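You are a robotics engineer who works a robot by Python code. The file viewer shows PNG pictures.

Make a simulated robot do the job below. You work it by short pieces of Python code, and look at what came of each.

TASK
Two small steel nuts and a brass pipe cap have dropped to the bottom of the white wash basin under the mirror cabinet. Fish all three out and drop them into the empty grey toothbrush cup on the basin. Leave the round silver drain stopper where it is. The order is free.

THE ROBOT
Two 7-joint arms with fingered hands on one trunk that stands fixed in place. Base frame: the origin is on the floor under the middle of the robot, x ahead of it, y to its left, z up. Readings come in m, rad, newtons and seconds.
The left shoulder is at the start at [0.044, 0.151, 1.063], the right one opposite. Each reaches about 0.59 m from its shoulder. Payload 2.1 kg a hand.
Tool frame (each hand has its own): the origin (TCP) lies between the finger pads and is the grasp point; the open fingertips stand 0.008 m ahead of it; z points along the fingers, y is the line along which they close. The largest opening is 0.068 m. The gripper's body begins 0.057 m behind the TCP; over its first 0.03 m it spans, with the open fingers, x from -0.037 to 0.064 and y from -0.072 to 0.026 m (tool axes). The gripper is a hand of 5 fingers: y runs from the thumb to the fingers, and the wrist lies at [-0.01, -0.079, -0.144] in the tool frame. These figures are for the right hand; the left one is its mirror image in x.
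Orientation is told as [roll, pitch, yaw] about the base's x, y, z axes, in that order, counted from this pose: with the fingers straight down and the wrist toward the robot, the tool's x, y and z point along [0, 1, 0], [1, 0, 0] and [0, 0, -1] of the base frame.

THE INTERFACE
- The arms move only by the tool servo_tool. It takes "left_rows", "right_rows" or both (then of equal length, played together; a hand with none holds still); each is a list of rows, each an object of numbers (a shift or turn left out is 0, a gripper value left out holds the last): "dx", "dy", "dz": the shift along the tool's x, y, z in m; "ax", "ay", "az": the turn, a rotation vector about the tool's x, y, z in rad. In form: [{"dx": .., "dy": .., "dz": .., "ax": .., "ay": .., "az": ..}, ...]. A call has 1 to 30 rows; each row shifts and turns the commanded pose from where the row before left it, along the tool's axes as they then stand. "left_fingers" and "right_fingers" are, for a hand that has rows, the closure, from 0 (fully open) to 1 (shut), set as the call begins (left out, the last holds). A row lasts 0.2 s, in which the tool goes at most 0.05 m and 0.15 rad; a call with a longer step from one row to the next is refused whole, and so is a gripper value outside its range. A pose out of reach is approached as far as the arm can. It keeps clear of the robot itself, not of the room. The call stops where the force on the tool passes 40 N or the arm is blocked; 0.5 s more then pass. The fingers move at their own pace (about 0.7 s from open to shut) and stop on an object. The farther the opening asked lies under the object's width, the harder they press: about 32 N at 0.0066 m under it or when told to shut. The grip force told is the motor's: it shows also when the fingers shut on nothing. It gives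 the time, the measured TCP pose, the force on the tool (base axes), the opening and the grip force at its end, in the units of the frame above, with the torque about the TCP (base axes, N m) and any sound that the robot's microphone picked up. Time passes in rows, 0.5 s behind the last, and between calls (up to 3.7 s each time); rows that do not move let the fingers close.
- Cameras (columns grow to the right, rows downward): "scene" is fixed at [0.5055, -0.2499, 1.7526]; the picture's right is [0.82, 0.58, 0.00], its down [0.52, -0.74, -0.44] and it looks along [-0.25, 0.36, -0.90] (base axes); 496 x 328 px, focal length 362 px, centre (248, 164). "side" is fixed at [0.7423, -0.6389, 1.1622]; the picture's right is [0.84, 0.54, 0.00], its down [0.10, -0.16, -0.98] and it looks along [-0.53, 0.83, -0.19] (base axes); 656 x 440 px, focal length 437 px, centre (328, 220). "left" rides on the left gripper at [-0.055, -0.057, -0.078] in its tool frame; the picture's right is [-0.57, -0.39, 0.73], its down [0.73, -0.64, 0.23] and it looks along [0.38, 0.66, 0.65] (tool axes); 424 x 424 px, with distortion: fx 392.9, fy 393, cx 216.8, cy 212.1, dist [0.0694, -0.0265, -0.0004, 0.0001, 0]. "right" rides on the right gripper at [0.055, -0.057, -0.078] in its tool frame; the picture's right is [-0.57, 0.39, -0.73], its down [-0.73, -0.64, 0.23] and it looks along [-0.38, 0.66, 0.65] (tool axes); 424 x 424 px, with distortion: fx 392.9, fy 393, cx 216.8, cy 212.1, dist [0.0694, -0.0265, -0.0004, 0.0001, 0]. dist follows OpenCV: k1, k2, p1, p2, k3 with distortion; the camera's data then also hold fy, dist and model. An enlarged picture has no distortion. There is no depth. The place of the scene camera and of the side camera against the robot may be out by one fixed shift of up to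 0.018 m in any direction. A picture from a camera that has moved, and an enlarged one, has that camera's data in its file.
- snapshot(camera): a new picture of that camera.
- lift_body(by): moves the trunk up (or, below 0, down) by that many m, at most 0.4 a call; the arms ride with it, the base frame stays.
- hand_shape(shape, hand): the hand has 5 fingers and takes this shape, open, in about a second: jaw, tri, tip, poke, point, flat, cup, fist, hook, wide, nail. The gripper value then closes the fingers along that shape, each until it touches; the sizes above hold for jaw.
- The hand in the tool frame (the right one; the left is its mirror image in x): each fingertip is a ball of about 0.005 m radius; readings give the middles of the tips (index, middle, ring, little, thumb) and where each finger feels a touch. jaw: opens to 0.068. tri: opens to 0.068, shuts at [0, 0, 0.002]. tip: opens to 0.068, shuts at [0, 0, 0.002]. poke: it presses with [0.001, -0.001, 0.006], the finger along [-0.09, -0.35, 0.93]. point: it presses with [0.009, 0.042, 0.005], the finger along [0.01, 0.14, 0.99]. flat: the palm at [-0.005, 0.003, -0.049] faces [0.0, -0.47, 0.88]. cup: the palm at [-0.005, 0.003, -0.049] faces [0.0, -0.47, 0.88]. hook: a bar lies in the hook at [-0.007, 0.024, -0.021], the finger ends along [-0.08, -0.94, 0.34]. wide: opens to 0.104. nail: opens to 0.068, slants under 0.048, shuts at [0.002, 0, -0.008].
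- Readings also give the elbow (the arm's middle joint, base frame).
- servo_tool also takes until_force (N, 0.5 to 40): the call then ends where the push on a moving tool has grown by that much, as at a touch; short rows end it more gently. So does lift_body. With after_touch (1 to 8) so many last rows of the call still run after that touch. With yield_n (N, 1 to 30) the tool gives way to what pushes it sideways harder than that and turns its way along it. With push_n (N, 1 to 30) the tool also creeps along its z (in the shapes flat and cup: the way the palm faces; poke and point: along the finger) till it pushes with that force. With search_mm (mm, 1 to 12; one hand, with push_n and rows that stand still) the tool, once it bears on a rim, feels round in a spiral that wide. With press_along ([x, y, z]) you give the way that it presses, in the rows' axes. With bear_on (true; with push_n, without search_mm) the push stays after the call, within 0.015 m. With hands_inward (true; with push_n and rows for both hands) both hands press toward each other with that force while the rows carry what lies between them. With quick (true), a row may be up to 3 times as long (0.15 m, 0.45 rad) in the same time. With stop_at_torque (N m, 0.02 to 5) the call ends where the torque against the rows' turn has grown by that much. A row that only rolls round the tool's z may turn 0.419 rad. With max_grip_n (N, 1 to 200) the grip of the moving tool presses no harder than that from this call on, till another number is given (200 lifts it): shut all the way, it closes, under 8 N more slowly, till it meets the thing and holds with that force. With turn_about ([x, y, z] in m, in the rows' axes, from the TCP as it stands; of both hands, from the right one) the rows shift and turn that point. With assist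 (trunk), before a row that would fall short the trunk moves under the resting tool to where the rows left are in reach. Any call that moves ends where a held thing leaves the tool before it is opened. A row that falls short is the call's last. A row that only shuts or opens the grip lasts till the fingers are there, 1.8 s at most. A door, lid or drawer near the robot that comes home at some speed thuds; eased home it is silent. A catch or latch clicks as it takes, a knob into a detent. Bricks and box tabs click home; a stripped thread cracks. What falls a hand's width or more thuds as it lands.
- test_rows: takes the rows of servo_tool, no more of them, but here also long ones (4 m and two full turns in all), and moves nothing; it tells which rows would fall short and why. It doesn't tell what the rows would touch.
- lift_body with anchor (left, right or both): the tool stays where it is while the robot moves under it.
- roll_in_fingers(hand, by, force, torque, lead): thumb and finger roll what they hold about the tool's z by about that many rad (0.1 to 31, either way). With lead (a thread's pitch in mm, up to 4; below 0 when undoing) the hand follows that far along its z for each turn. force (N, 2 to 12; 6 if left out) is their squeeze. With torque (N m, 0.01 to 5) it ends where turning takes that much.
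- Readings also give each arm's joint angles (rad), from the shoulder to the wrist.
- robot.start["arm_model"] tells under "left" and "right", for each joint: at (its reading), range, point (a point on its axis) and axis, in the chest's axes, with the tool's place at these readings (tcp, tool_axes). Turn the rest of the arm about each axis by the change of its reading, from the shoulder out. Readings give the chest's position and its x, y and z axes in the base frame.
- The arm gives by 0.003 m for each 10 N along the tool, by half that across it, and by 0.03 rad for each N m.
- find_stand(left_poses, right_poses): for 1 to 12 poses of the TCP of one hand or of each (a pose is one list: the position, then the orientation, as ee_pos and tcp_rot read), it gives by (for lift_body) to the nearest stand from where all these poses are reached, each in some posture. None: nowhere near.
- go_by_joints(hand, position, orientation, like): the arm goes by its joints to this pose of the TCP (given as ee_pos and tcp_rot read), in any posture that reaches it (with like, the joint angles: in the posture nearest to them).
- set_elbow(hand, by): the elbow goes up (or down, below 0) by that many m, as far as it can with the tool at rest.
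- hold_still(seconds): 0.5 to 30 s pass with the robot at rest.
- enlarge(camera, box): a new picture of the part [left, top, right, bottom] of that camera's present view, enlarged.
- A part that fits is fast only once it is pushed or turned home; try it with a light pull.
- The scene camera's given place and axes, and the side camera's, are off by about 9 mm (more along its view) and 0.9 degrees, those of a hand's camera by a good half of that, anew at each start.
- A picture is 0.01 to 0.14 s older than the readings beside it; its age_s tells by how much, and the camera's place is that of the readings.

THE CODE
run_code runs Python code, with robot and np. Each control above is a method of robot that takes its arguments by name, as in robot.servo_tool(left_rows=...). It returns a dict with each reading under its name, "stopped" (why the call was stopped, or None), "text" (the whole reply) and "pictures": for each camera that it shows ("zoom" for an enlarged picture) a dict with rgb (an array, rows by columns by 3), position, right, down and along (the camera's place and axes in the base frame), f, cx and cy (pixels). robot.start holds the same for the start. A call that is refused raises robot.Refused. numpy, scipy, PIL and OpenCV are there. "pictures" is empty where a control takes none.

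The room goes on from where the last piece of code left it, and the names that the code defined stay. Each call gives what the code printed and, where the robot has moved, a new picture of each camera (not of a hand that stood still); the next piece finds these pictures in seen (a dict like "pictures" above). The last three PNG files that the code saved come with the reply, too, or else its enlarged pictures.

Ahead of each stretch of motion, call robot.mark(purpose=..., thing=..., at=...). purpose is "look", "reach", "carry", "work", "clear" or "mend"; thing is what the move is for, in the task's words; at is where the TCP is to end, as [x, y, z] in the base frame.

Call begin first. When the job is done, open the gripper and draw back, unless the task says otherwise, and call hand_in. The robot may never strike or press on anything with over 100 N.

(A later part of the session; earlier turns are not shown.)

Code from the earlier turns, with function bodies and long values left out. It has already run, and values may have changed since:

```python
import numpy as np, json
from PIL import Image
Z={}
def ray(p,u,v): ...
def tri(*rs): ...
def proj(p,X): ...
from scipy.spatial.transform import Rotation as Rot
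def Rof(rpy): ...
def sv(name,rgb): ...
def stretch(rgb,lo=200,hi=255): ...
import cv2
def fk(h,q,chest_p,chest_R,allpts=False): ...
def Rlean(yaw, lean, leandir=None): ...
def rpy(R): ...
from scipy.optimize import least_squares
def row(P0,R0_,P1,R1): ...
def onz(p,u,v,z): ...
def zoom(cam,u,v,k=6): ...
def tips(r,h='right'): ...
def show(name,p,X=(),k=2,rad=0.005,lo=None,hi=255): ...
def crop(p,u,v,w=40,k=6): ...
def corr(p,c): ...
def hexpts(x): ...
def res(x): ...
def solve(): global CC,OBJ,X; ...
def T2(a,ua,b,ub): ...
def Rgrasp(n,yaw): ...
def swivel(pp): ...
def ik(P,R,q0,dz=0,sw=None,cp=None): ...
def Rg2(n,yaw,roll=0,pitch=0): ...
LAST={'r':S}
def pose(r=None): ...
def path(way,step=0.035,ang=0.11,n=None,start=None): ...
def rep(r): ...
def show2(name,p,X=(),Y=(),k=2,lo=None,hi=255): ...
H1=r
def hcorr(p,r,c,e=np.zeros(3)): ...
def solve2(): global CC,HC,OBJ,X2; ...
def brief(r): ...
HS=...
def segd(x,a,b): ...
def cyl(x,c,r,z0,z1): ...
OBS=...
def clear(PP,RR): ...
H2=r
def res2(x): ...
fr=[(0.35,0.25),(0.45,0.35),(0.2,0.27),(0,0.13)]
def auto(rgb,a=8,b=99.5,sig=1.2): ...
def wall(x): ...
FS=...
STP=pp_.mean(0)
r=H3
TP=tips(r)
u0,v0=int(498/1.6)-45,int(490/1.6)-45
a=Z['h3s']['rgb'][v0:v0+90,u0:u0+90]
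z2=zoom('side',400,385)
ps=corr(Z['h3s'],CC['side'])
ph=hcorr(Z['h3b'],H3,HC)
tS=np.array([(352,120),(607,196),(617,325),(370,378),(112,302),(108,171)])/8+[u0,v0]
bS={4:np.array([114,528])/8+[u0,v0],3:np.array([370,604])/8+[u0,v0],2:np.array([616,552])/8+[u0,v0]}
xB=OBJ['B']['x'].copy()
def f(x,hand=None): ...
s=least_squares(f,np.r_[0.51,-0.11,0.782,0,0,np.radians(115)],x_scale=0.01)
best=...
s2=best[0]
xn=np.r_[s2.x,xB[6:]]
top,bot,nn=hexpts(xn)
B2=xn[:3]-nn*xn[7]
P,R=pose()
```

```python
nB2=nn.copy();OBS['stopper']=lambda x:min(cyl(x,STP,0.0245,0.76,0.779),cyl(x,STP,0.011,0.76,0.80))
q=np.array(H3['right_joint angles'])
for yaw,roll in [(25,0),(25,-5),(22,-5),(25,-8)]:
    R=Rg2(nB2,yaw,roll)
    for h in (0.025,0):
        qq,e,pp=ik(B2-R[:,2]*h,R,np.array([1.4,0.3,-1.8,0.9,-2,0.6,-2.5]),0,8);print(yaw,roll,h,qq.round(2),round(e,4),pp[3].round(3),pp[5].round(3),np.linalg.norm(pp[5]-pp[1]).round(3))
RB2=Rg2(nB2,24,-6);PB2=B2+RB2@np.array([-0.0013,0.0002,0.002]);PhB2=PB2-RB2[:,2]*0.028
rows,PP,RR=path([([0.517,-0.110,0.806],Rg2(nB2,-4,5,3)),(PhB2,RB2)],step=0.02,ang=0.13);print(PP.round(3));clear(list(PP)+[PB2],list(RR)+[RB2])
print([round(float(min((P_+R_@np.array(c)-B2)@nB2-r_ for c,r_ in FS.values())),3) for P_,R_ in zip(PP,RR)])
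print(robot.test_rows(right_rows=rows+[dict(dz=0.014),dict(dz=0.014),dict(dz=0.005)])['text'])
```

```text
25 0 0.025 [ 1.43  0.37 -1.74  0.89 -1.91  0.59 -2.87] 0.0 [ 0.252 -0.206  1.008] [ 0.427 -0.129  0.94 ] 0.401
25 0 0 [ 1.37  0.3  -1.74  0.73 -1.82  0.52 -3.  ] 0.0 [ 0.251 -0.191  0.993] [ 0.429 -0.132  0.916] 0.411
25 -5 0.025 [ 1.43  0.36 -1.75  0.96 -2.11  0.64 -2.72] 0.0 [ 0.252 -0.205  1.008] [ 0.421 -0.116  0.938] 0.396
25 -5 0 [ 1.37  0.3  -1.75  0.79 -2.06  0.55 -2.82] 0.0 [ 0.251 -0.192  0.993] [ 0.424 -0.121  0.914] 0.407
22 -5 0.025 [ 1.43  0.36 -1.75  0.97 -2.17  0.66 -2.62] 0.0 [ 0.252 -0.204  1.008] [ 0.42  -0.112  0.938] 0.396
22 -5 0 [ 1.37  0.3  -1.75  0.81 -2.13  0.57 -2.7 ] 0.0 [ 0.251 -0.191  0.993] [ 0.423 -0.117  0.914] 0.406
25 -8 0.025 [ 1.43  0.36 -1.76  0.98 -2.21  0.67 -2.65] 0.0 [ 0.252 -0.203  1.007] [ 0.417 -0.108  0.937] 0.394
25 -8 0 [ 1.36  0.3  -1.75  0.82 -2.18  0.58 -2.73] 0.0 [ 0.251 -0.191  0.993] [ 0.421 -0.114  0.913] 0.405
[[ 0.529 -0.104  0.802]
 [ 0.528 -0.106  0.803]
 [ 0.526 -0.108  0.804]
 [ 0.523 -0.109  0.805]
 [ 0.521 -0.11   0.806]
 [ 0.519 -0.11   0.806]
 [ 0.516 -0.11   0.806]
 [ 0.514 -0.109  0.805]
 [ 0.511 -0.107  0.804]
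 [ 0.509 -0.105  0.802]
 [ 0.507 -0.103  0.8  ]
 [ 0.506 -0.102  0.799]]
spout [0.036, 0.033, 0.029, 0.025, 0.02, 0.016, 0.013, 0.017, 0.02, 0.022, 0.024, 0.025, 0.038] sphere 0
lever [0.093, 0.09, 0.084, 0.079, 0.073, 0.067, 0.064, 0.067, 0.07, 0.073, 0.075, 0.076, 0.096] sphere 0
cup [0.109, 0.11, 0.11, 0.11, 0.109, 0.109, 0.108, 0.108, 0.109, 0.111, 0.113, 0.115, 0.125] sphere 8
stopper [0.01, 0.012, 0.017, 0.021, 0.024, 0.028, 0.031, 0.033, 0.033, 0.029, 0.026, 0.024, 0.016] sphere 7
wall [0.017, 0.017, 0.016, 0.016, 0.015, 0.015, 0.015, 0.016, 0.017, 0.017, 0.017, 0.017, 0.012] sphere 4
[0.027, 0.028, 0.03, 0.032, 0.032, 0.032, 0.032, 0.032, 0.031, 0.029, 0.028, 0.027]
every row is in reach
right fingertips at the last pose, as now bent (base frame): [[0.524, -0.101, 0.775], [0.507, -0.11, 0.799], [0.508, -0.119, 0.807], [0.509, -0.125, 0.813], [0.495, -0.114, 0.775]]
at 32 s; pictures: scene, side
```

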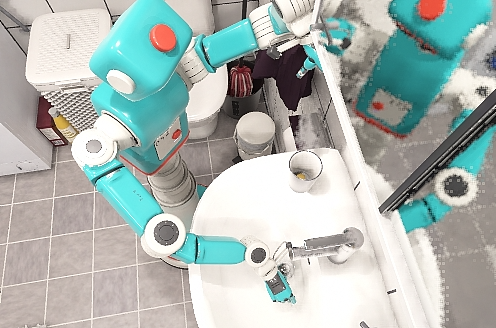

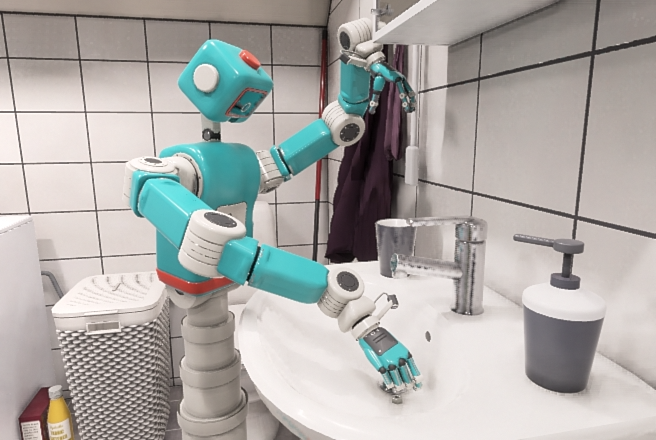

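```python
rows,PP,RR=path([(PhB2,RB2)],step=0.02,ang=0.13);clear(PP,RR)
ok=min(min(OBS[k](P_+R_@np.array(c))-r_ for c,r_ in HS for P_,R_ in zip(PP,RR)) for k in ('spout','stopper','wall'))
t=robot.test_rows(right_rows=rows)['text'];print(ok,t)
if ok>0.009 and 'every row' in t:
    robot.mark(purpose='mend',thing='steel nut (the far one, which has shifted)',at=[float(v) for v in PhB2])
    r=brief(robot.servo_tool(right_rows=rows,right_fingers=0.6));H4=r;TP=tips(r)
    top,bot,_=hexpts(xn)
    Z['h4r']=robot.enlarge(camera='right',box=[70,190,294,414])['pictures']['zoom']
    show2('a.png',hcorr(Z['h4r'],r,HC),TP[::4],list(top),k=2)
    Z['h4b']=zoom('right',150,300,5)
    show2('b.png',hcorr(Z['h4b'],r,HC),[],list(top),k=2,lo=50,hi=240)
    Z['h4s']=zoom('side',400,380);show2('c.png',corr(Z['h4s'],CC['side']),TP[::4],list(top),k=1.5)
    P,R=pose();print('B bottom in tool',R.T@(B2-P))
```

```text
spout [0.036, 0.036, 0.036, 0.036, 0.035, 0.034, 0.033, 0.032, 0.03, 0.027, 0.026, 0.025] sphere 0
lever [0.093, 0.093, 0.092, 0.091, 0.09, 0.089, 0.087, 0.085, 0.082, 0.079, 0.077, 0.076] sphere 0
cup [0.109, 0.108, 0.105, 0.103, 0.102, 0.102, 0.103, 0.105, 0.107, 0.111, 0.113, 0.115] sphere 8
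stopper [0.01, 0.01, 0.012, 0.014, 0.017, 0.02, 0.023, 0.026, 0.027, 0.026, 0.025, 0.024] sphere 7
wall [0.017, 0.017, 0.017, 0.017, 0.017, 0.016, 0.016, 0.016, 0.016, 0.017, 0.017, 0.017] sphere 4
0.009954769197134469 every row is in reach
right fingertips at the last pose, as now bent (base frame): [[0.52, -0.094, 0.807], [0.503, -0.102, 0.832], [0.504, -0.112, 0.839], [0.505, -0.118, 0.846], [0.491, -0.107, 0.807]]
time_s: 35.6
right_ee_pos: [0.5067, -0.1019, 0.8004]
right_tcp_rot: [-0.247, -0.032, 0.418]
right_ft_force: [-0.5, -0.3, 0.0]
right_ft_torque: [0.03, 0.01, -0.03]
right_opening: 0.0249
right_finger_force: 0.0
right_shape: nail
right_fingertips: [[0.0005, 0.0194, -0.0063], [-0.0064, -0.0026, -0.0306], [-0.0152, -0.0051, -0.0357], [-0.0241, -0.0061, -0.0411], [0.0011, -0.018, -0.0091]]
right_joint angles: [1.566, 0.33, -2.037, 0.977, -2.033, 0.545, -2.534]
right_elbow: [0.2539, -0.1997, 1.0277]
right joints allow a turn about the tool's z of: [1.047, 0.0]
chest position: [0.0264, -0.0001, 1.0653]
--
B bottom in tool [ 0.0022 -0.0009  0.0271]
at 36 s; pictures: scene, right, side, a.png, b.png, c.png
```

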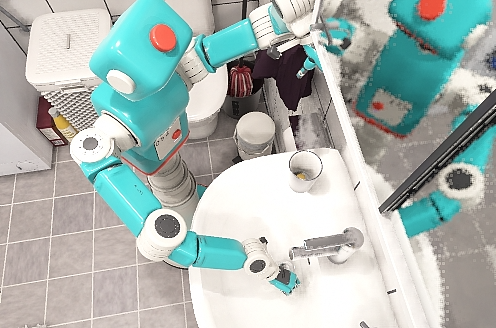

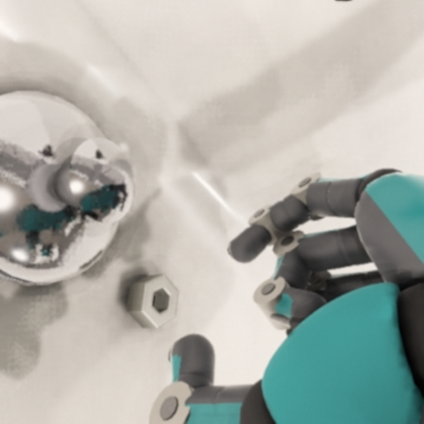

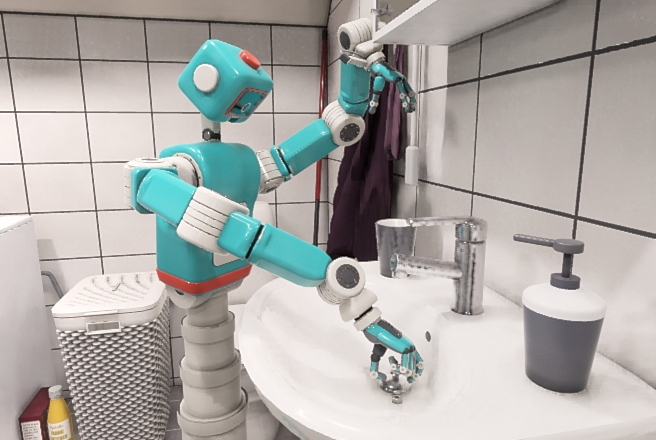

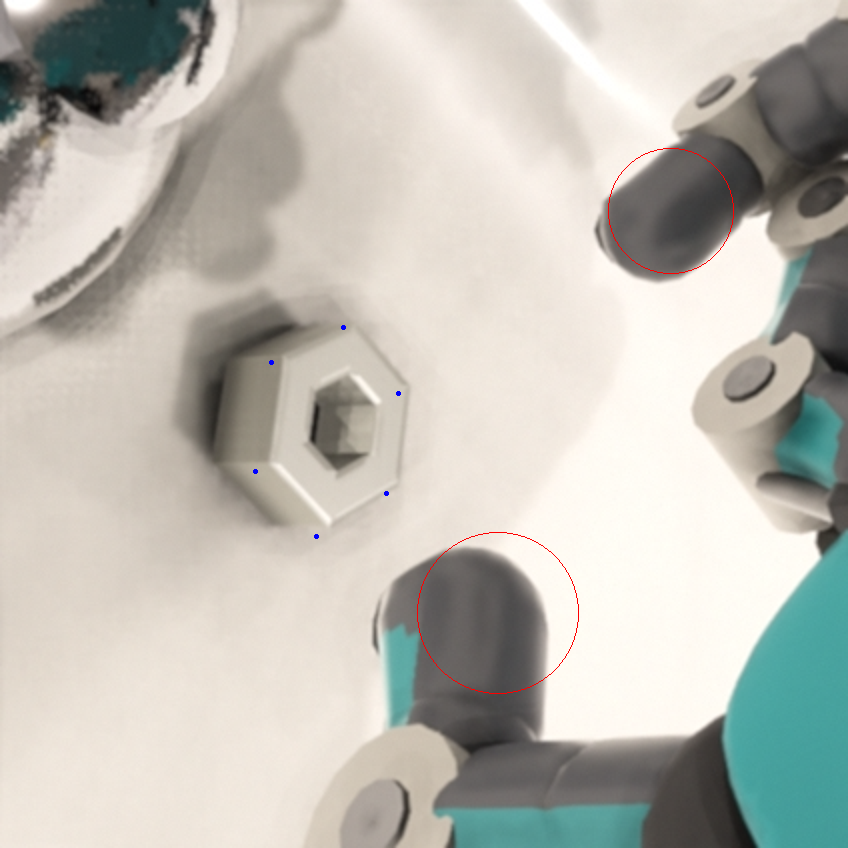

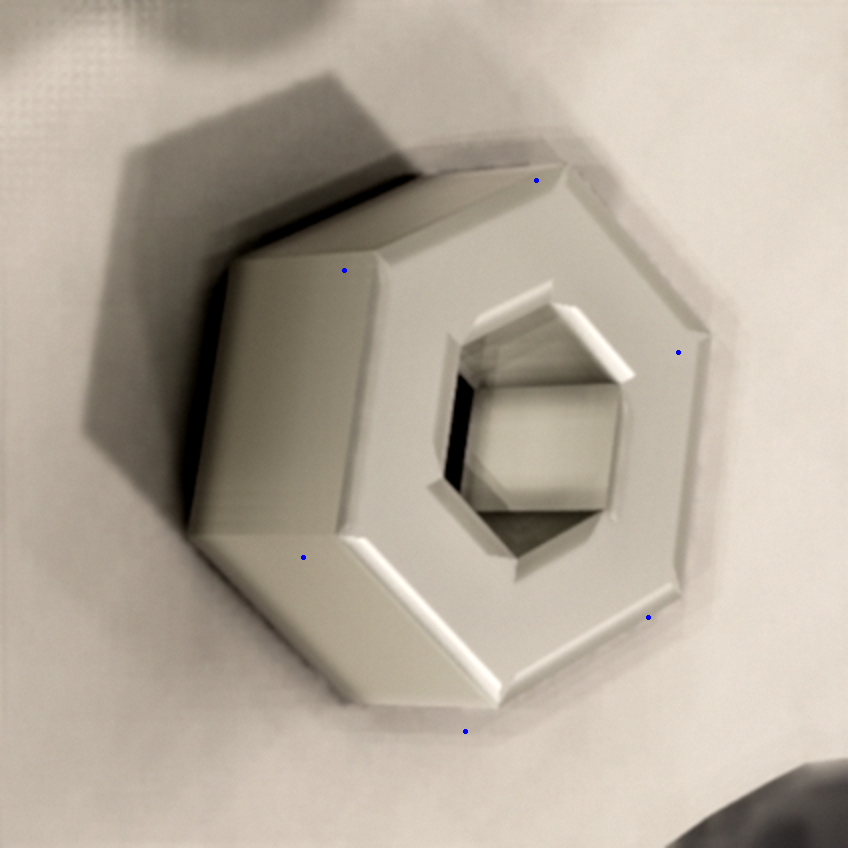

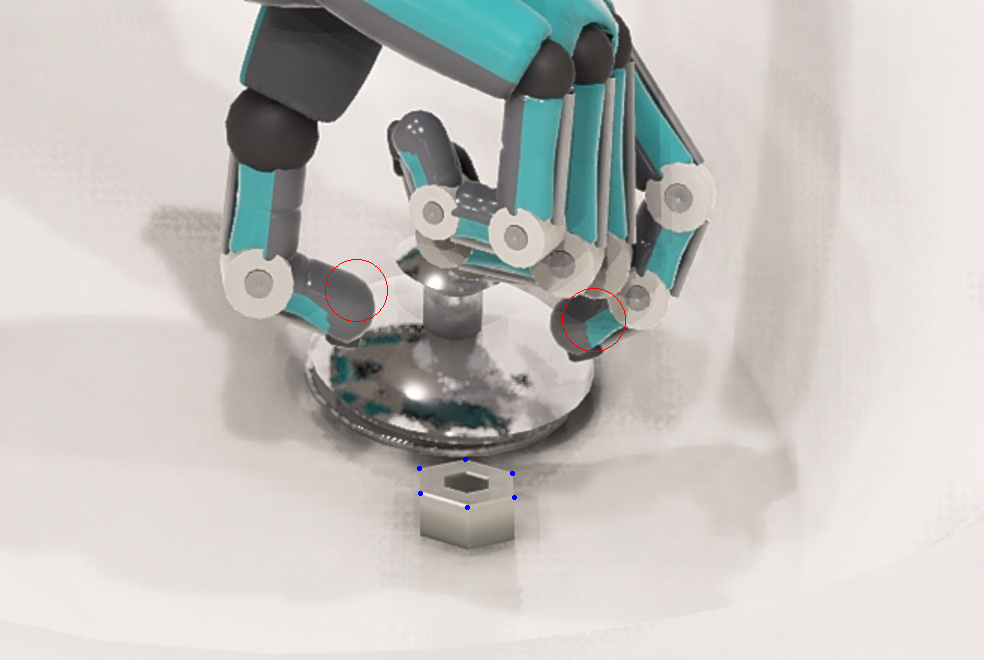

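```python
ph=hcorr(Z['h4b'],H4,HC)
uv=np.array([(568,163),(712,333),(682,597),(499,708),(338,535),(376,250)]).mean(0)/2
pr=np.array([proj(ph,t) for t in hexpts(xn)[0]]).mean(0);c0=proj(ph,xn[:3])
o,d=ray(ph,*(c0+uv-pr));xt=o+d*((xn[:3]-o)@nB2)/(d@nB2)
P,R=pose();dB=R.T@(xt-nB2*xn[7]-P);mid=R.T@(xt-nB2*0.003-P);print('bottom',dB,'mid',mid)
d=np.array([mid[0]-0.0016,mid[1]+0.0003,dB[2]-0.0015]);print(d)
rows=[dict(dx=float(d[0]*a),dy=float(d[1]*a),dz=float(d[2]*b)) for a,b in fr]
robot.mark(purpose='reach',thing='steel nut (the far one)',at=[float(v) for v in PB2])
brief(robot.servo_tool(right_rows=rows))
r=brief(robot.servo_tool(right_rows=[{}]*4,push_n=3))
P,R=pose();d2=R.T@(B2-P);print('bottom in tool',d2)
robot.enlarge(camera='right',box=[130,200,320,390]);
if abs(d2[2])<0.004 and abs(d2[0]-0.0013)<0.003:
    r=brief(robot.servo_tool(right_rows=[{}]*5,right_fingers=1.0,max_grip_n=5,push_n=3))
    robot.enlarge(camera='right',box=[130,200,320,390]);
```

```text
bottom [0.0015 0.0005 0.0271] mid [0.0011 0.0005 0.0234]
[-0.0005  0.0008  0.0256]
time_s: 36.9
right_ee_pos: [0.5117, -0.1086, 0.7743]
right_tcp_rot: [-0.247, -0.032, 0.418]
right_ft_force: [-0.7, -0.2, -0.2]
right_ft_torque: [0.01, -0.02, -0.01]
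right_opening: 0.0249
right_finger_force: 0.1
right_shape: nail
right_fingertips: [[0.0005, 0.0194, -0.0063], [-0.0064, -0.0026, -0.0306], [-0.0152, -0.0051, -0.0357], [-0.0241, -0.0061, -0.0411], [0.0011, -0.018, -0.0091]]
right_joint angles: [1.464, 0.258, -2.026, 0.778, -1.939, 0.463, -2.674]
right_elbow: [0.2524, -0.1844, 1.0086]
right joints allow a turn about the tool's z of: [0.0, 0.0]
chest position: [0.0264, -0.0001, 1.0653]
--
time_s: 38.4
right_ee_pos: [0.5135, -0.1079, 0.7721]
right_tcp_rot: [-0.247, -0.034, 0.418]
right_ft_force: [-0.8, 0.4, 2.0]
right_mean force: [-0.36, 0.29, 1.77]
right_ft_torque: [-0.03, 0.01, 0.0]
right_opening: 0.0266
right_finger_force: 0.1
right_shape: nail
right_fingertips: [[0.001, 0.0185, -0.0084], [-0.0064, -0.0026, -0.0306], [-0.0152, -0.0051, -0.0357], [-0.0241, -0.0061, -0.0411], [0.0011, -0.018, -0.0091]]
right_touch: [[0.0035, 0.0155, -0.0031], -, -, -, [0.0045, -0.0172, -0.004]]
right_joint angles: [1.456, 0.25, -2.023, 0.754, -1.922, 0.456, -2.698]
right_elbow: [0.2536, -0.1824, 1.0028]
right joints allow a turn about the tool's z of: [0.0, 0.0]
chest position: [0.0262, 0.0, 1.0653]
--
bottom in tool [ 0.0032 -0.0037 -0.0025]
time_s: 39.9
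right_ee_pos: [0.5121, -0.108, 0.7723]
right_tcp_rot: [-0.247, -0.032, 0.418]
right_ft_force: [-1.0, 0.0, 2.8]
right_mean force: [0.22, 0.4, 1.85]
right_ft_torque: [0.01, -0.02, 0.0]
right_opening: 0.0
right_finger_force: 0.0
right_shape: nail
right_fingertips: [[0.003, 0.002, -0.0071], [-0.0064, -0.0026, -0.0306], [-0.0152, -0.0051, -0.0357], [-0.0241, -0.0061, -0.0411], [0.0003, -0.006, -0.0082]]
right_touch: [[0.0036, -0.0013, -0.0055], -, -, -, [0.004, -0.0026, -0.0052]]
right_joint angles: [1.457, 0.253, -2.025, 0.761, -1.929, 0.457, -2.691]
right_elbow: [0.2536, -0.1824, 1.0028]
right joints allow a turn about the tool's z of: [0.0, 0.0]
chest position: [0.0262, 0.0, 1.0653]
--
at 40 s; pictures: scene, right, side, 182_zoom.png, 184_zoom.png
```

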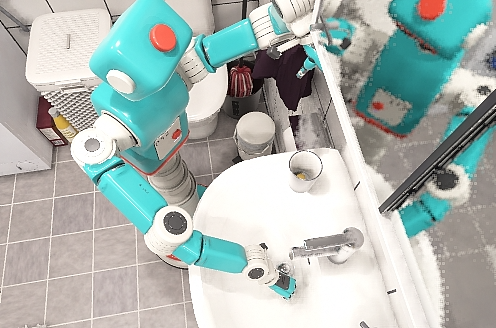

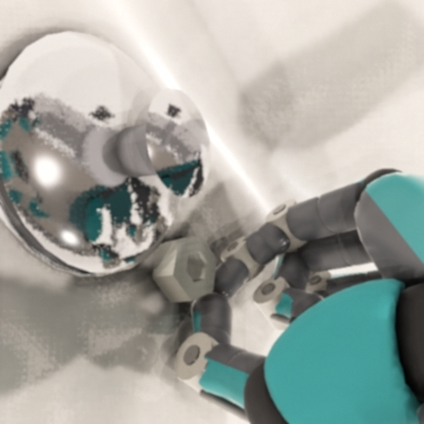

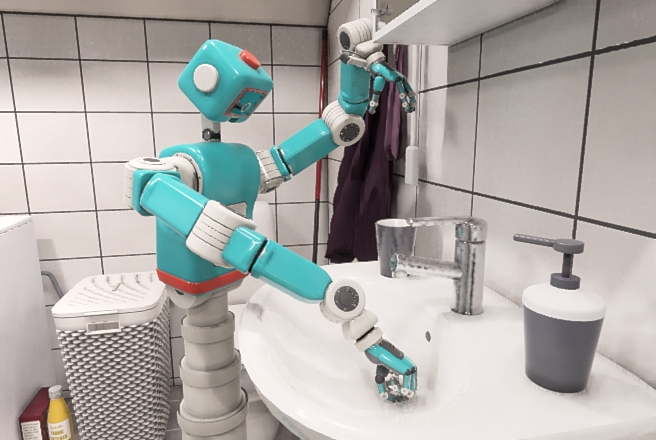

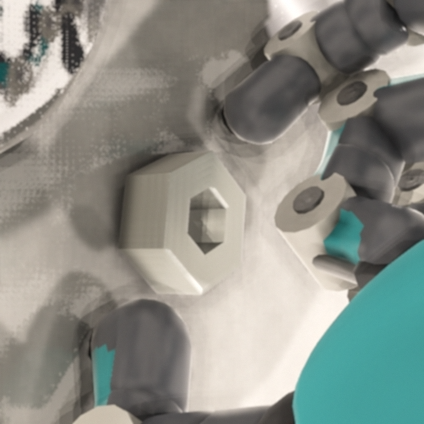

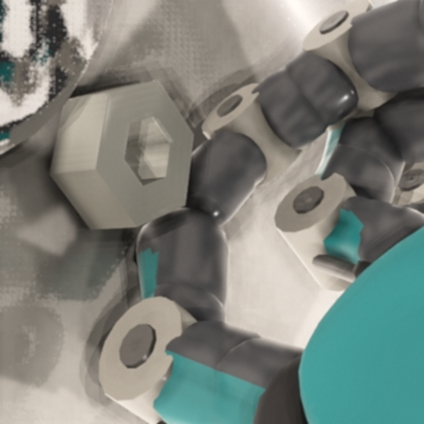

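```python
import glob
H5=LAST['r']
for fn in ['149_zoom.png','182_zoom.png','184_zoom.png']:
    g=glob.glob('**/'+fn,recursive=True);im=Image.open(g[0]);print(g,im.info)
ims=[cv2.resize(stretch(np.array(Image.open(glob.glob('**/'+fn,recursive=True)[0]).convert('RGB')),40,220).astype(np.uint8),None,fx=2.2,fy=2.2,interpolation=cv2.INTER_CUBIC) for fn in ['149_zoom.png','182_zoom.png']]
sv('a.png',ims[0]);sv('b.png',ims[1])
Z['h5b']=zoom('right',188,272,5);show2('c.png',Z['h5b'],[],[],k=2,lo=30,hi=220)
```

```text
['pics/149_zoom.png'] {}
['pics/182_zoom.png'] {}
['pics/184_zoom.png'] {}
at 40 s; pictures: a.png, b.png, c.png
```

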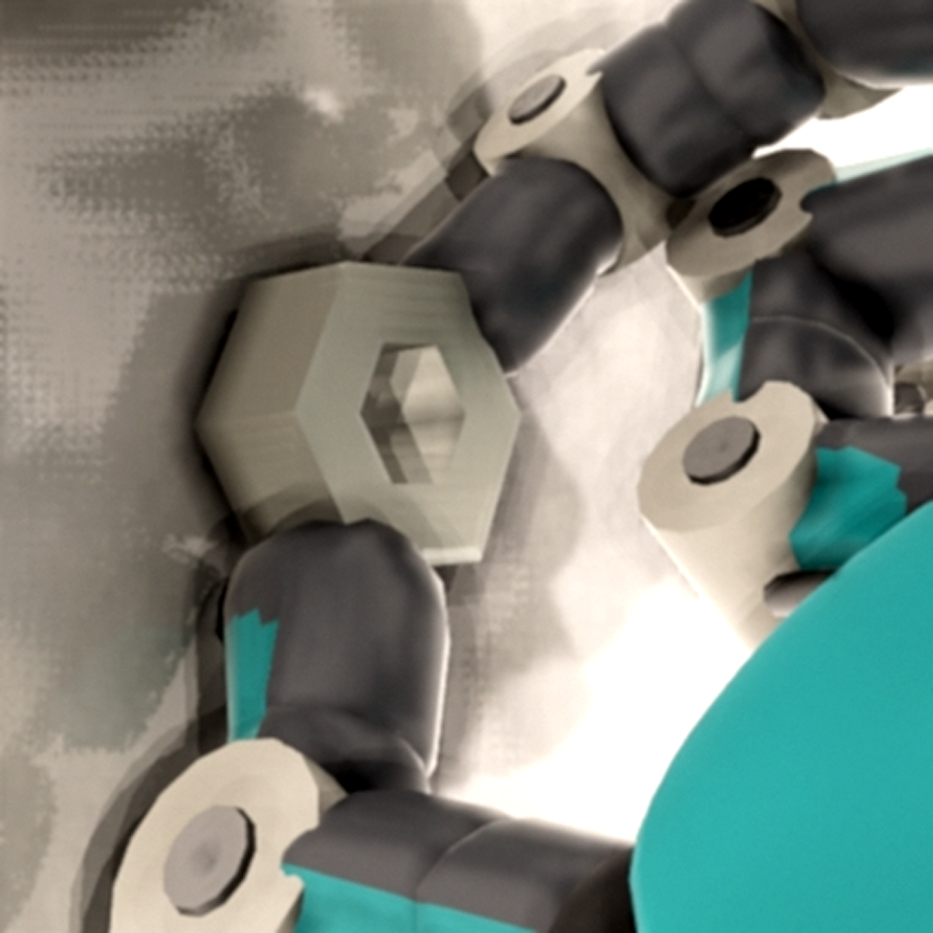

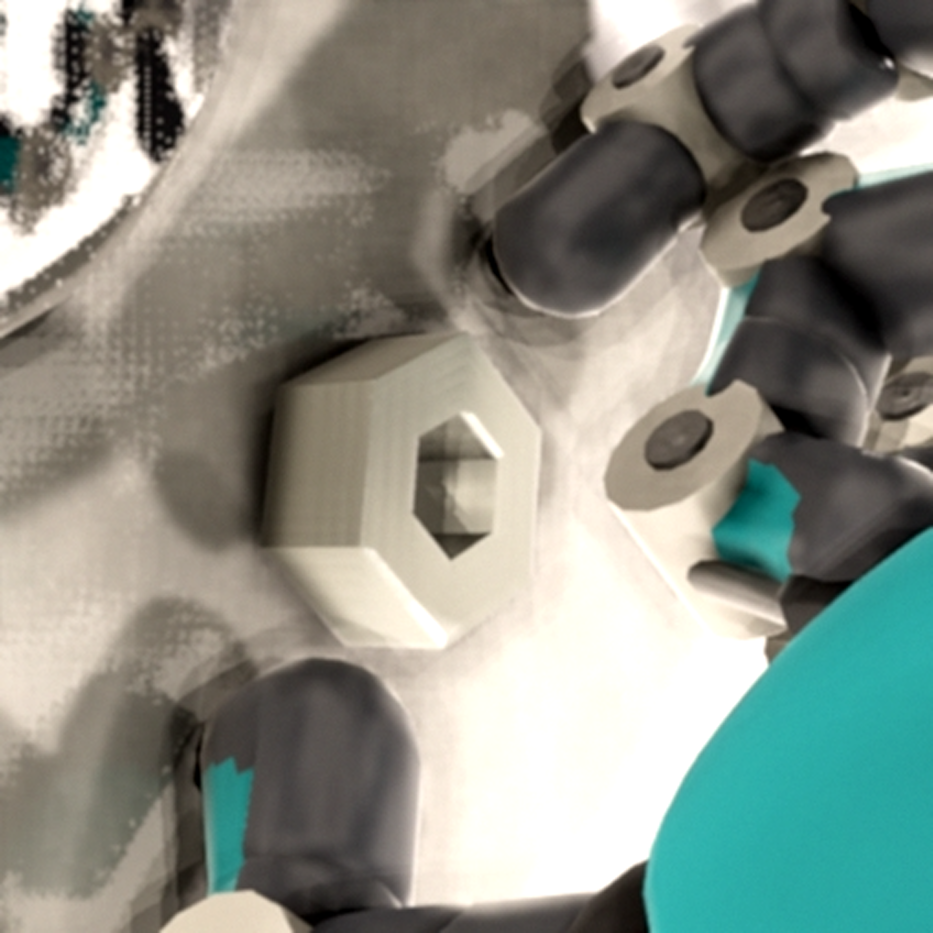

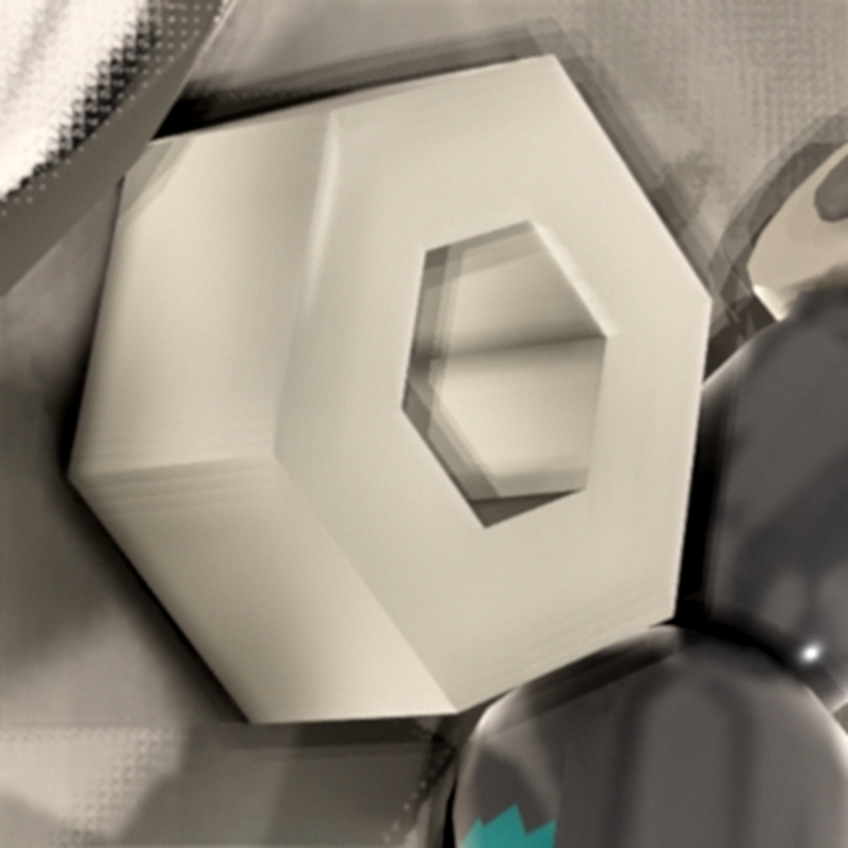

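```python
zA=robot.enlarge(camera='right',box=[140,210,320,390])['pictures']['zoom'];zP=robot.enlarge(camera='right',box=[130,200,320,390])['pictures']['zoom']
def intool(p,r):
    P,R=pose(r);q=hcorr(p,r,HC);o=dict(q);o['position']=R.T@(q['position']-P)
    for k in ['right','down','along']:o[k]=R.T@q[k]
    return o
def hext(x):
    Rm=Rot.from_rotvec([x[3],x[4],0]).as_matrix();an=x[5]+np.arange(6)*np.pi/3
    top=np.array([x[:3]+Rm@np.array([xB[6]*np.cos(a),xB[6]*np.sin(a),0]) for a in an]);return top,top+Rm[:,2]*xB[7],Rm[:,2]
def pnp(p,T,Bt,k,x0=(0.002,0,-0.01)):
    best=None
    for a0 in np.radians([0,20,40]):
        def f(x):
            top,bot,_=hext(x);r=[]
            for pts_,obs in ((top,T),(bot,Bt)):
                pr=np.array([proj(p,t) for t in pts_])*k
                for uv in obs: r+=list((pr[np.argmin(np.linalg.norm(pr-uv,axis=1))]-uv)/4)
            return r
        o,d=ray(p,*(np.mean(T,0)/k));c=o+d*(x0[2]-o[2])/d[2]
        s=least_squares(f,np.r_[c,0,0,a0],x_scale=0.01)
        if best is None or s.cost<best.cost:best=s
    x=best.x;top,bot,ax=hext(x)
    print('top',x[:3],'mid',x[:3]+ax*0.0034,'axis',ax,'corner angle from tool x',round((np.degrees(x[5])+30)%60-30,1),'rms',round(np.sqrt(np.mean(best.fun**2))*4,1));return x
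xa=pnp(intool(zA,H5),[(345,263),(460,272),(520,412),(482,560),(365,562),(298,412)],[(248,280),(198,425)],2.2)
xp=pnp(intool(zP,H5),[(470,335),(541,432),(533,580),(445,648),(362,548),(371,378)],[(280,385),(265,546),(342,644)],2.2)
xq=pnp(intool(Z['h5b'],H5),[(554,54),(712,297),(674,616),(458,712),(273,453),(330,110)],[(70,472),(250,723)],2)
xh=pnp(intool(Z['h4b'],H4),[(568,163),(712,333),(682,597),(499,708),(338,535),(376,250)],[(232,260),(190,533),(352,703)],2,(0,0,0.02))
# tip centres seen by the camera, on the plane z=-0.008
def onplane(p,uv,z):
    o,d=ray(p,*uv);return o+d*(z-o[2])/d[2]
print('pre: index',onplane(intool(zP,H5),np.array([568,243])/2.2,-0.008),'thumb',onplane(intool(zP,H5),np.array([310,762])/2.2,-0.0085))
print('A: thumb',onplane(intool(zA,H5),np.array([337,630])/2.2,-0.0085))
Z['h5s']=zoom('side',398,385);show2('a.png',corr(Z['h5s'],CC['side']),tips(H5)[::4],[],k=1.6)
```

```text
top [ 0.0046 -0.0025 -0.0102] mid [ 0.0047 -0.0026 -0.0068] axis [ 0.0126 -0.0158  0.9998] corner angle from tool x 19.5 rms 2.2
top [ 0.0014 -0.0028 -0.0089] mid [ 0.0017 -0.0027 -0.0055] axis [0.0963 0.0086 0.9953] corner angle from tool x -1.0 rms 2.4
top [ 0.0149 -0.0045 -0.0112] mid [ 0.0152 -0.0045 -0.0078] axis [ 0.0911 -0.0106  0.9958] corner angle from tool x 3.6 rms 2.0
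top [0.0011 0.0002 0.0199] mid [0.0014 0.0003 0.0233] axis [0.0959 0.0025 0.9954] corner angle from tool x -1.2 rms 1.0
pre: index [ 0.001   0.0165 -0.008 ] thumb [ 0.0017 -0.02   -0.0085]
A: thumb [ 0.0016 -0.0133 -0.0085]
at 40 s; pictures: a.png
```

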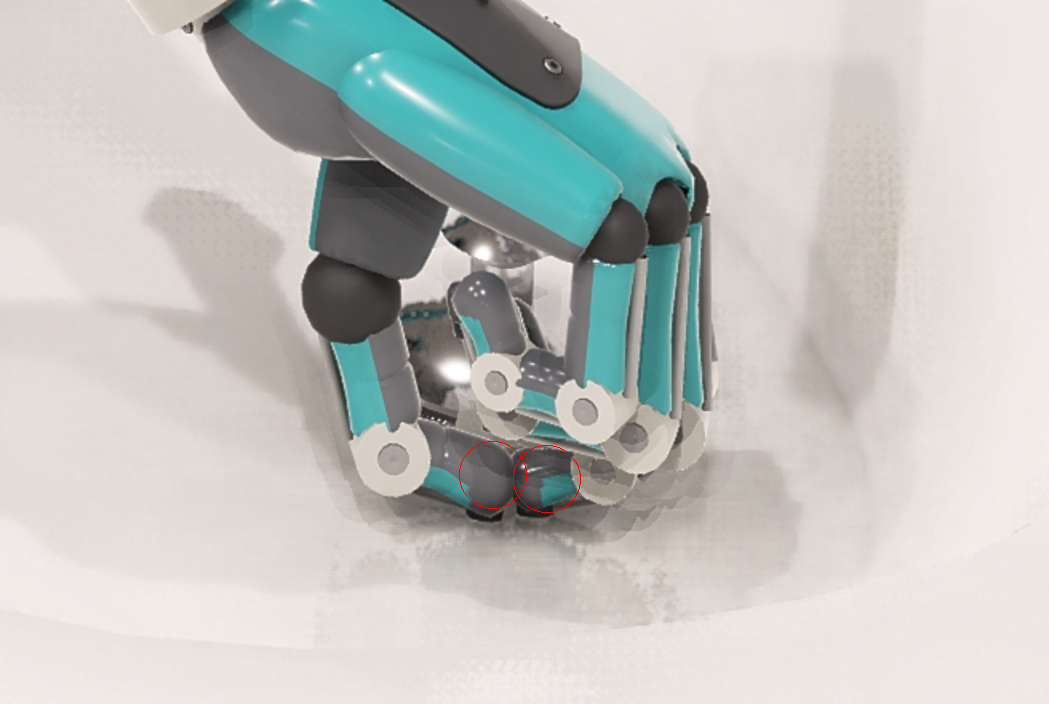

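```python
P,R=pose(H5)
top,bot,ax=hext(xq);cB=P+R@(xq[:3]+ax*xB[7]);nq=-(R@ax)
fl=R@Rot.from_rotvec([xq[3],xq[4],0]).as_matrix()@np.array([-np.sin(np.radians(3.6)),np.cos(np.radians(3.6)),0]);yawq=np.degrees(np.arctan2(fl[1],fl[0]))
print(cB,nq,yawq,'to stopper',np.linalg.norm((cB-STP)[:2]))
RB3=Rgrasp(nq,yawq);P3=cB+RB3@np.array([-0.0005,0.0012,-0.003])
P1=P-R[:,2]*0.005
rows,PP,RR=path([(P3,RB3)],n=4,start=(P1,R));print(PP.round(4));clear(PP,RR)
rows=[dict(dz=-0.003),dict(dz=-0.002)]+rows
t=robot.test_rows(right_rows=rows+[dict(dz=0.008)])['text'];print(t)
q,e,pp=ik(P3,RB3,np.array(H5['right_joint angles']),0,22);print(q,e,pp[5])
if 'every row' in t:
    robot.mark(purpose='mend',thing='steel nut (the far one, slipped out of the pinch)',at=[float(v) for v in P3])
    H6=brief(robot.servo_tool(right_rows=rows,right_fingers=0.6))
    Z['h6']=robot.enlarge(camera='right',box=[130,200,320,390])['pictures']['zoom'];show2('a.png',Z['h6'],[],[],k=2.2,lo=40,hi=220)
```

```text
[ 0.5014 -0.0951  0.7727] [-0.0821  0.1332  0.9877] 20.26957111488569 to stopper 0.03412123215936906
[[ 0.5115 -0.1069  0.7771]
 [ 0.5096 -0.1044  0.7769]
 [ 0.5061 -0.0997  0.7763]
 [ 0.5037 -0.0964  0.7759]
 [ 0.5024 -0.0947  0.7758]]
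spout [0.034, 0.034, 0.034, 0.034, 0.034] sphere 0
lever [0.092, 0.092, 0.092, 0.092, 0.092] sphere 0
cup [0.123, 0.121, 0.116, 0.112, 0.111] sphere 8
stopper [0.018, 0.015, 0.009, 0.005, 0.003] sphere 10
wall [0.011, 0.012, 0.012, 0.012, 0.012] sphere 4
every row is in reach
right fingertips at the last pose, as now bent (base frame): [[0.503, -0.092, 0.774], [0.5, -0.099, 0.799], [0.5, -0.108, 0.806], [0.502, -0.115, 0.812], [0.496, -0.097, 0.775]]
[ 1.475   0.2837 -2.008   0.8633 -1.9632  0.4915 -2.5438] 4.813505061225736e-08 [ 0.4199 -0.1126  0.917 ]
time_s: 41.7
right_ee_pos: [0.5026, -0.0953, 0.7756]
right_tcp_rot: [-0.16, -0.027, 0.365]
right_ft_force: [-1.1, 0.0, 0.7]
right_ft_torque: [0.0, -0.04, 0.01]
right_opening: 0.0274
right_finger_force: 0.0
right_shape: nail
right_fingertips: [[0.0013, 0.0185, -0.0075], [-0.0064, -0.0026, -0.0306], [-0.0152, -0.0051, -0.0357], [-0.0241, -0.0061, -0.0411], [-0.0007, -0.0188, -0.0089]]
right_joint angles: [1.48, 0.281, -2.012, 0.862, -1.963, 0.494, -2.55]
right_elbow: [0.2537, -0.1861, 1.0091]
right joints allow a turn about the tool's z of: [0.873, 0.0]
chest position: [0.0264, -0.0001, 1.0653]
--
at 42 s; pictures: scene, right, side, a.png
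```

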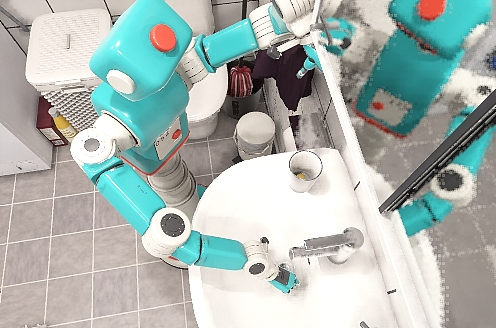

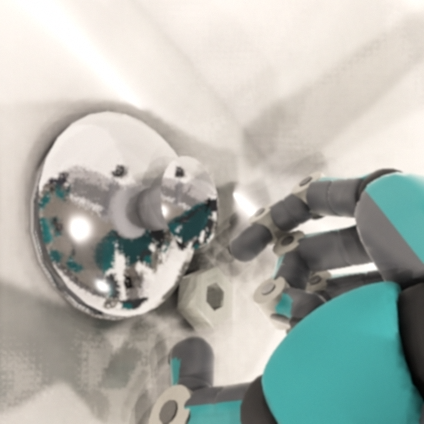

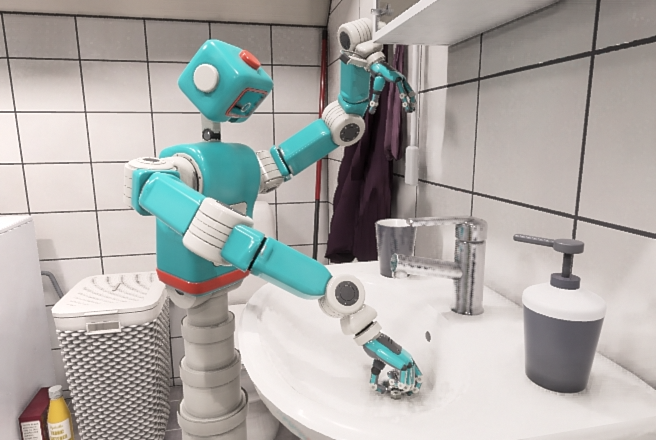

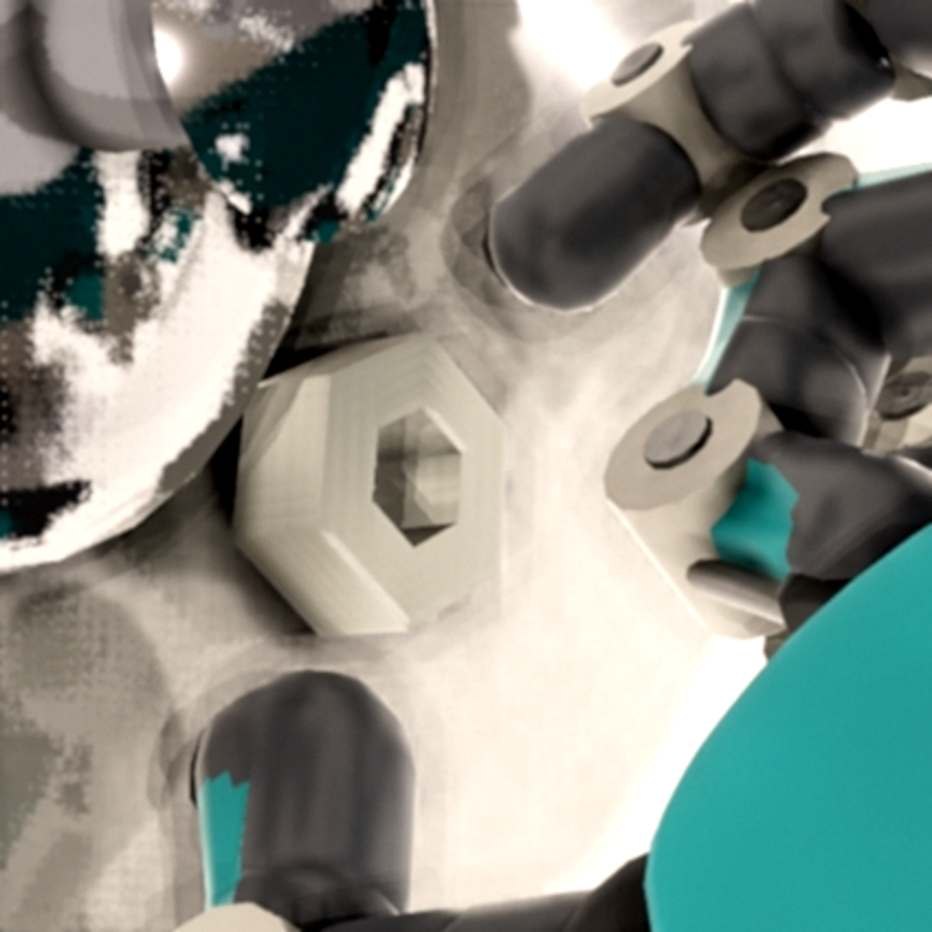

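```python
p6=intool(Z['h6'],H6)
x6=pnp(p6,[(429,333),(503,428),(500,575),(410,632),(322,530),(328,375)],[(235,530),(315,634)],2.2)
print('index',onplane(p6,np.array([564,238])/2.2,-0.0072),'thumb',onplane(p6,np.array([307,775])/2.2,-0.008))
P,R=pose();print('by readings',R.T@(cB-P))
```

```text
top [ 0.0014  0.0013 -0.0023] mid [0.0014 0.0013 0.0011] axis [ 0.023  -0.0036  0.9997] corner angle from tool x 0.9 rms 3.0
index [ 0.0033  0.0176 -0.0072] thumb [ 0.0036 -0.0193 -0.008 ]
by readings [ 0.0011 -0.0011  0.0028]
at 42 s; pictures: none, as the robot has not moved
```

```python
H7=brief(robot.servo_tool(right_rows=[{}]*7,push_n=3))
Z['h7']=robot.enlarge(camera='right',box=[130,200,320,390])['pictures']['zoom'];show2('a.png',Z['h7'],[],[],k=2.2,lo=40,hi=220)
for p,r in [(Z['h6'],H6),(Z['h7'],H7),(Z['h5b'],H5),(Z['h4b'],H4),(Z['h2a'],H2),(Z['h1r'],H1)]:
    q=intool(p,r);print(q['position'],q['along'])
```

```text
time_s: 43.5
right_ee_pos: [0.5016, -0.0953, 0.7707]
right_tcp_rot: [-0.153, -0.026, 0.364]
right_ft_force: [-0.2, 0.0, 2.0]
right_mean force: [0.12, -0.02, 1.54]
right_ft_torque: [0.03, -0.06, 0.0]
right_opening: 0.0274
right_finger_force: 0.0
right_shape: nail
right_fingertips: [[0.0006, 0.0183, -0.007], [-0.0064, -0.0026, -0.0306], [-0.0152, -0.0051, -0.0357], [-0.0241, -0.0061, -0.0411], [-0.0007, -0.0188, -0.0089]]
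right_touch: [[0.0026, 0.0171, -0.0016], -, -, -, -]
right_joint angles: [1.461, 0.272, -2.004, 0.826, -1.93, 0.478, -2.59]
right_elbow: [0.2544, -0.186, 1.0075]
right joints allow a turn about the tool's z of: [0.873, 0.0]
chest position: [0.0263, -0.0001, 1.0653]
--
[ 0.0597 -0.0564 -0.079 ] [-0.3769  0.6638  0.646 ]
[ 0.0573 -0.0568 -0.0797] [-0.3763  0.6631  0.647 ]
[ 0.0581 -0.0584 -0.0808] [-0.3733  0.6641  0.6477]
[ 0.0581 -0.0577 -0.0794] [-0.3747  0.6647  0.6462]
[ 0.0583 -0.0582 -0.0798] [-0.3734  0.6664  0.6454]
[ 0.0578 -0.0572 -0.081 ] [-0.3753  0.663   0.6477]
at 44 s; pictures: scene, right, side, a.png
```

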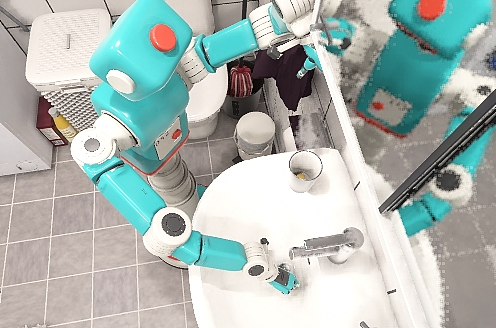

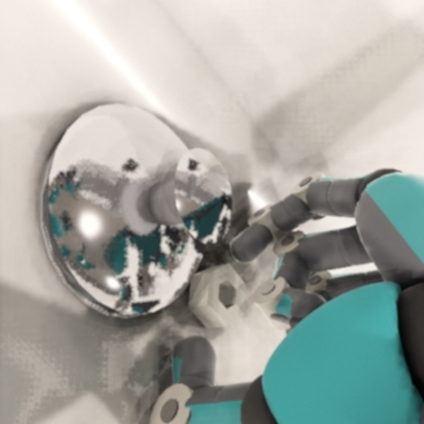

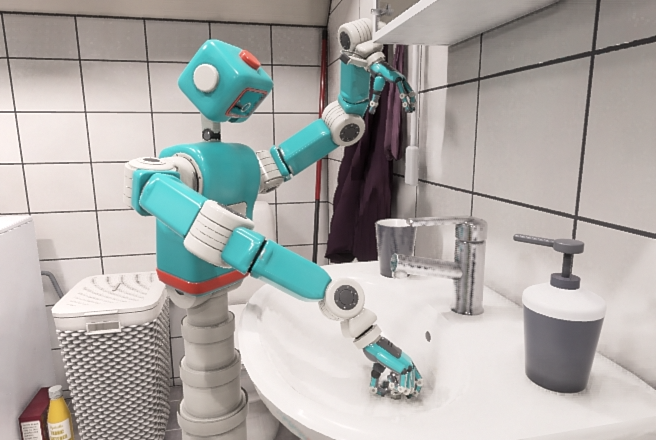

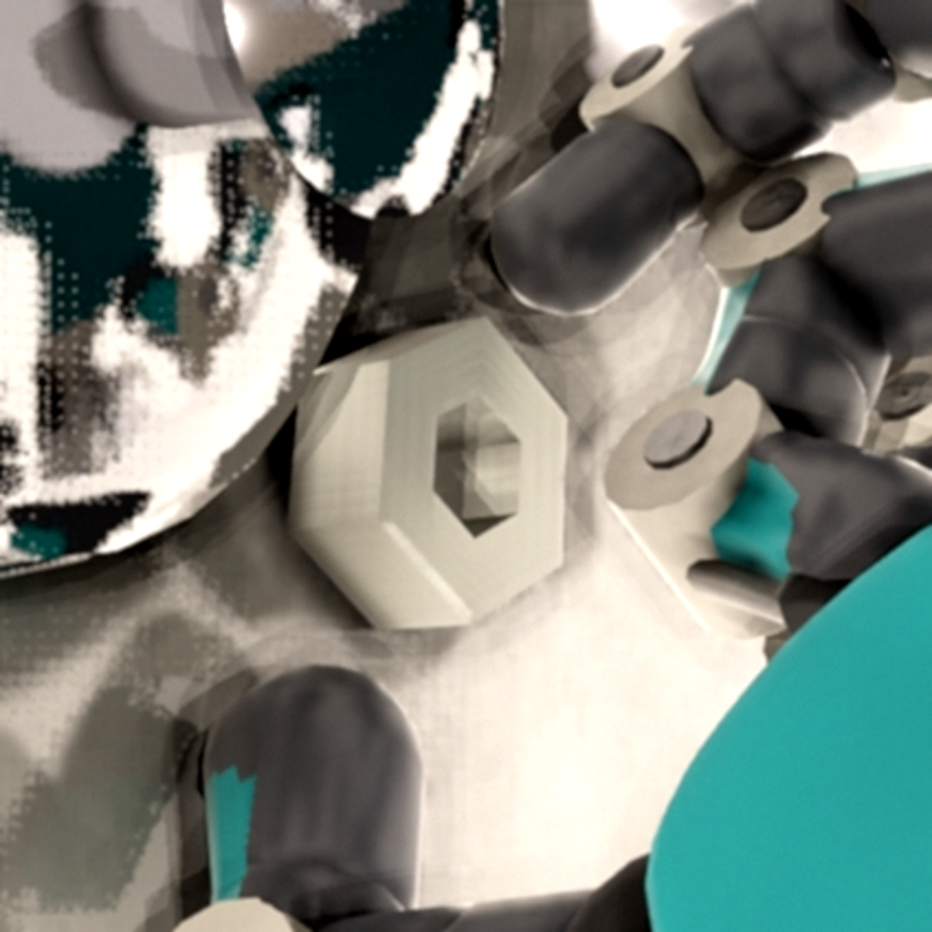

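```python
H8=brief(robot.servo_tool(right_rows=[dict(dx=0.0012),{},{}],push_n=3))
Z['h8']=robot.enlarge(camera='right',box=[130,200,320,390])['pictures']['zoom'];show2('a.png',Z['h8'],[],[],k=2.2,lo=40,hi=220)
H9=brief(robot.servo_tool(right_rows=[{}]*5,right_fingers=1.0,max_grip_n=5,push_n=3))
Z['h9']=robot.enlarge(camera='right',box=[130,200,320,390])['pictures']['zoom'];show2('b.png',Z['h9'],[],[],k=2.2,lo=40,hi=220)
```

```text
time_s: 44.3
right_ee_pos: [0.5016, -0.0968, 0.771]
right_tcp_rot: [-0.154, -0.028, 0.367]
right_ft_force: [0.9, 0.3, 4.1]
right_mean force: [0.19, -0.01, 3.24]
right_ft_torque: [0.05, -0.07, -0.03]
right_opening: 0.0265
right_finger_force: 0.1
right_shape: nail
right_fingertips: [[0.0013, 0.0176, -0.0078], [-0.0064, -0.0026, -0.0306], [-0.0152, -0.0051, -0.0357], [-0.0241, -0.0061, -0.0411], [0.0002, -0.0185, -0.0076]]
right_touch: [[0.0029, 0.0159, -0.0025], -, -, -, [0.0015, -0.0183, -0.0029]]
right_joint angles: [1.457, 0.269, -2.004, 0.822, -1.93, 0.476, -2.59]
right_elbow: [0.2542, -0.1866, 1.007]
right joints allow a turn about the tool's z of: [0.873, 0.0]
chest position: [0.026, 0.0, 1.0653]
--
time_s: 45.9
right_ee_pos: [0.5015, -0.0939, 0.7696]
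right_tcp_rot: [-0.153, -0.024, 0.366]
right_ft_force: [-1.2, 0.6, 1.8]
right_mean force: [0.07, 0.51, 1.92]
right_ft_torque: [-0.03, 0.01, 0.0]
right_opening: 0.0
right_finger_force: 0.1
right_shape: nail
right_fingertips: [[0.0029, 0.0023, -0.0069], [-0.0064, -0.0026, -0.0306], [-0.0152, -0.0051, -0.0357], [-0.0241, -0.0061, -0.0411], [0.0009, -0.0065, -0.0076]]
right_touch: [-, -, -, -, [0.0014, -0.0039, -0.0051]]
right_joint angles: [1.457, 0.267, -2.005, 0.822, -1.932, 0.478, -2.587]
right_elbow: [0.2542, -0.1866, 1.007]
right joints allow a turn about the tool's z of: [0.873, 0.0]
chest position: [0.0262, 0.0, 1.0653]
--
at 46 s; pictures: scene, right, side, a.png, b.png
```

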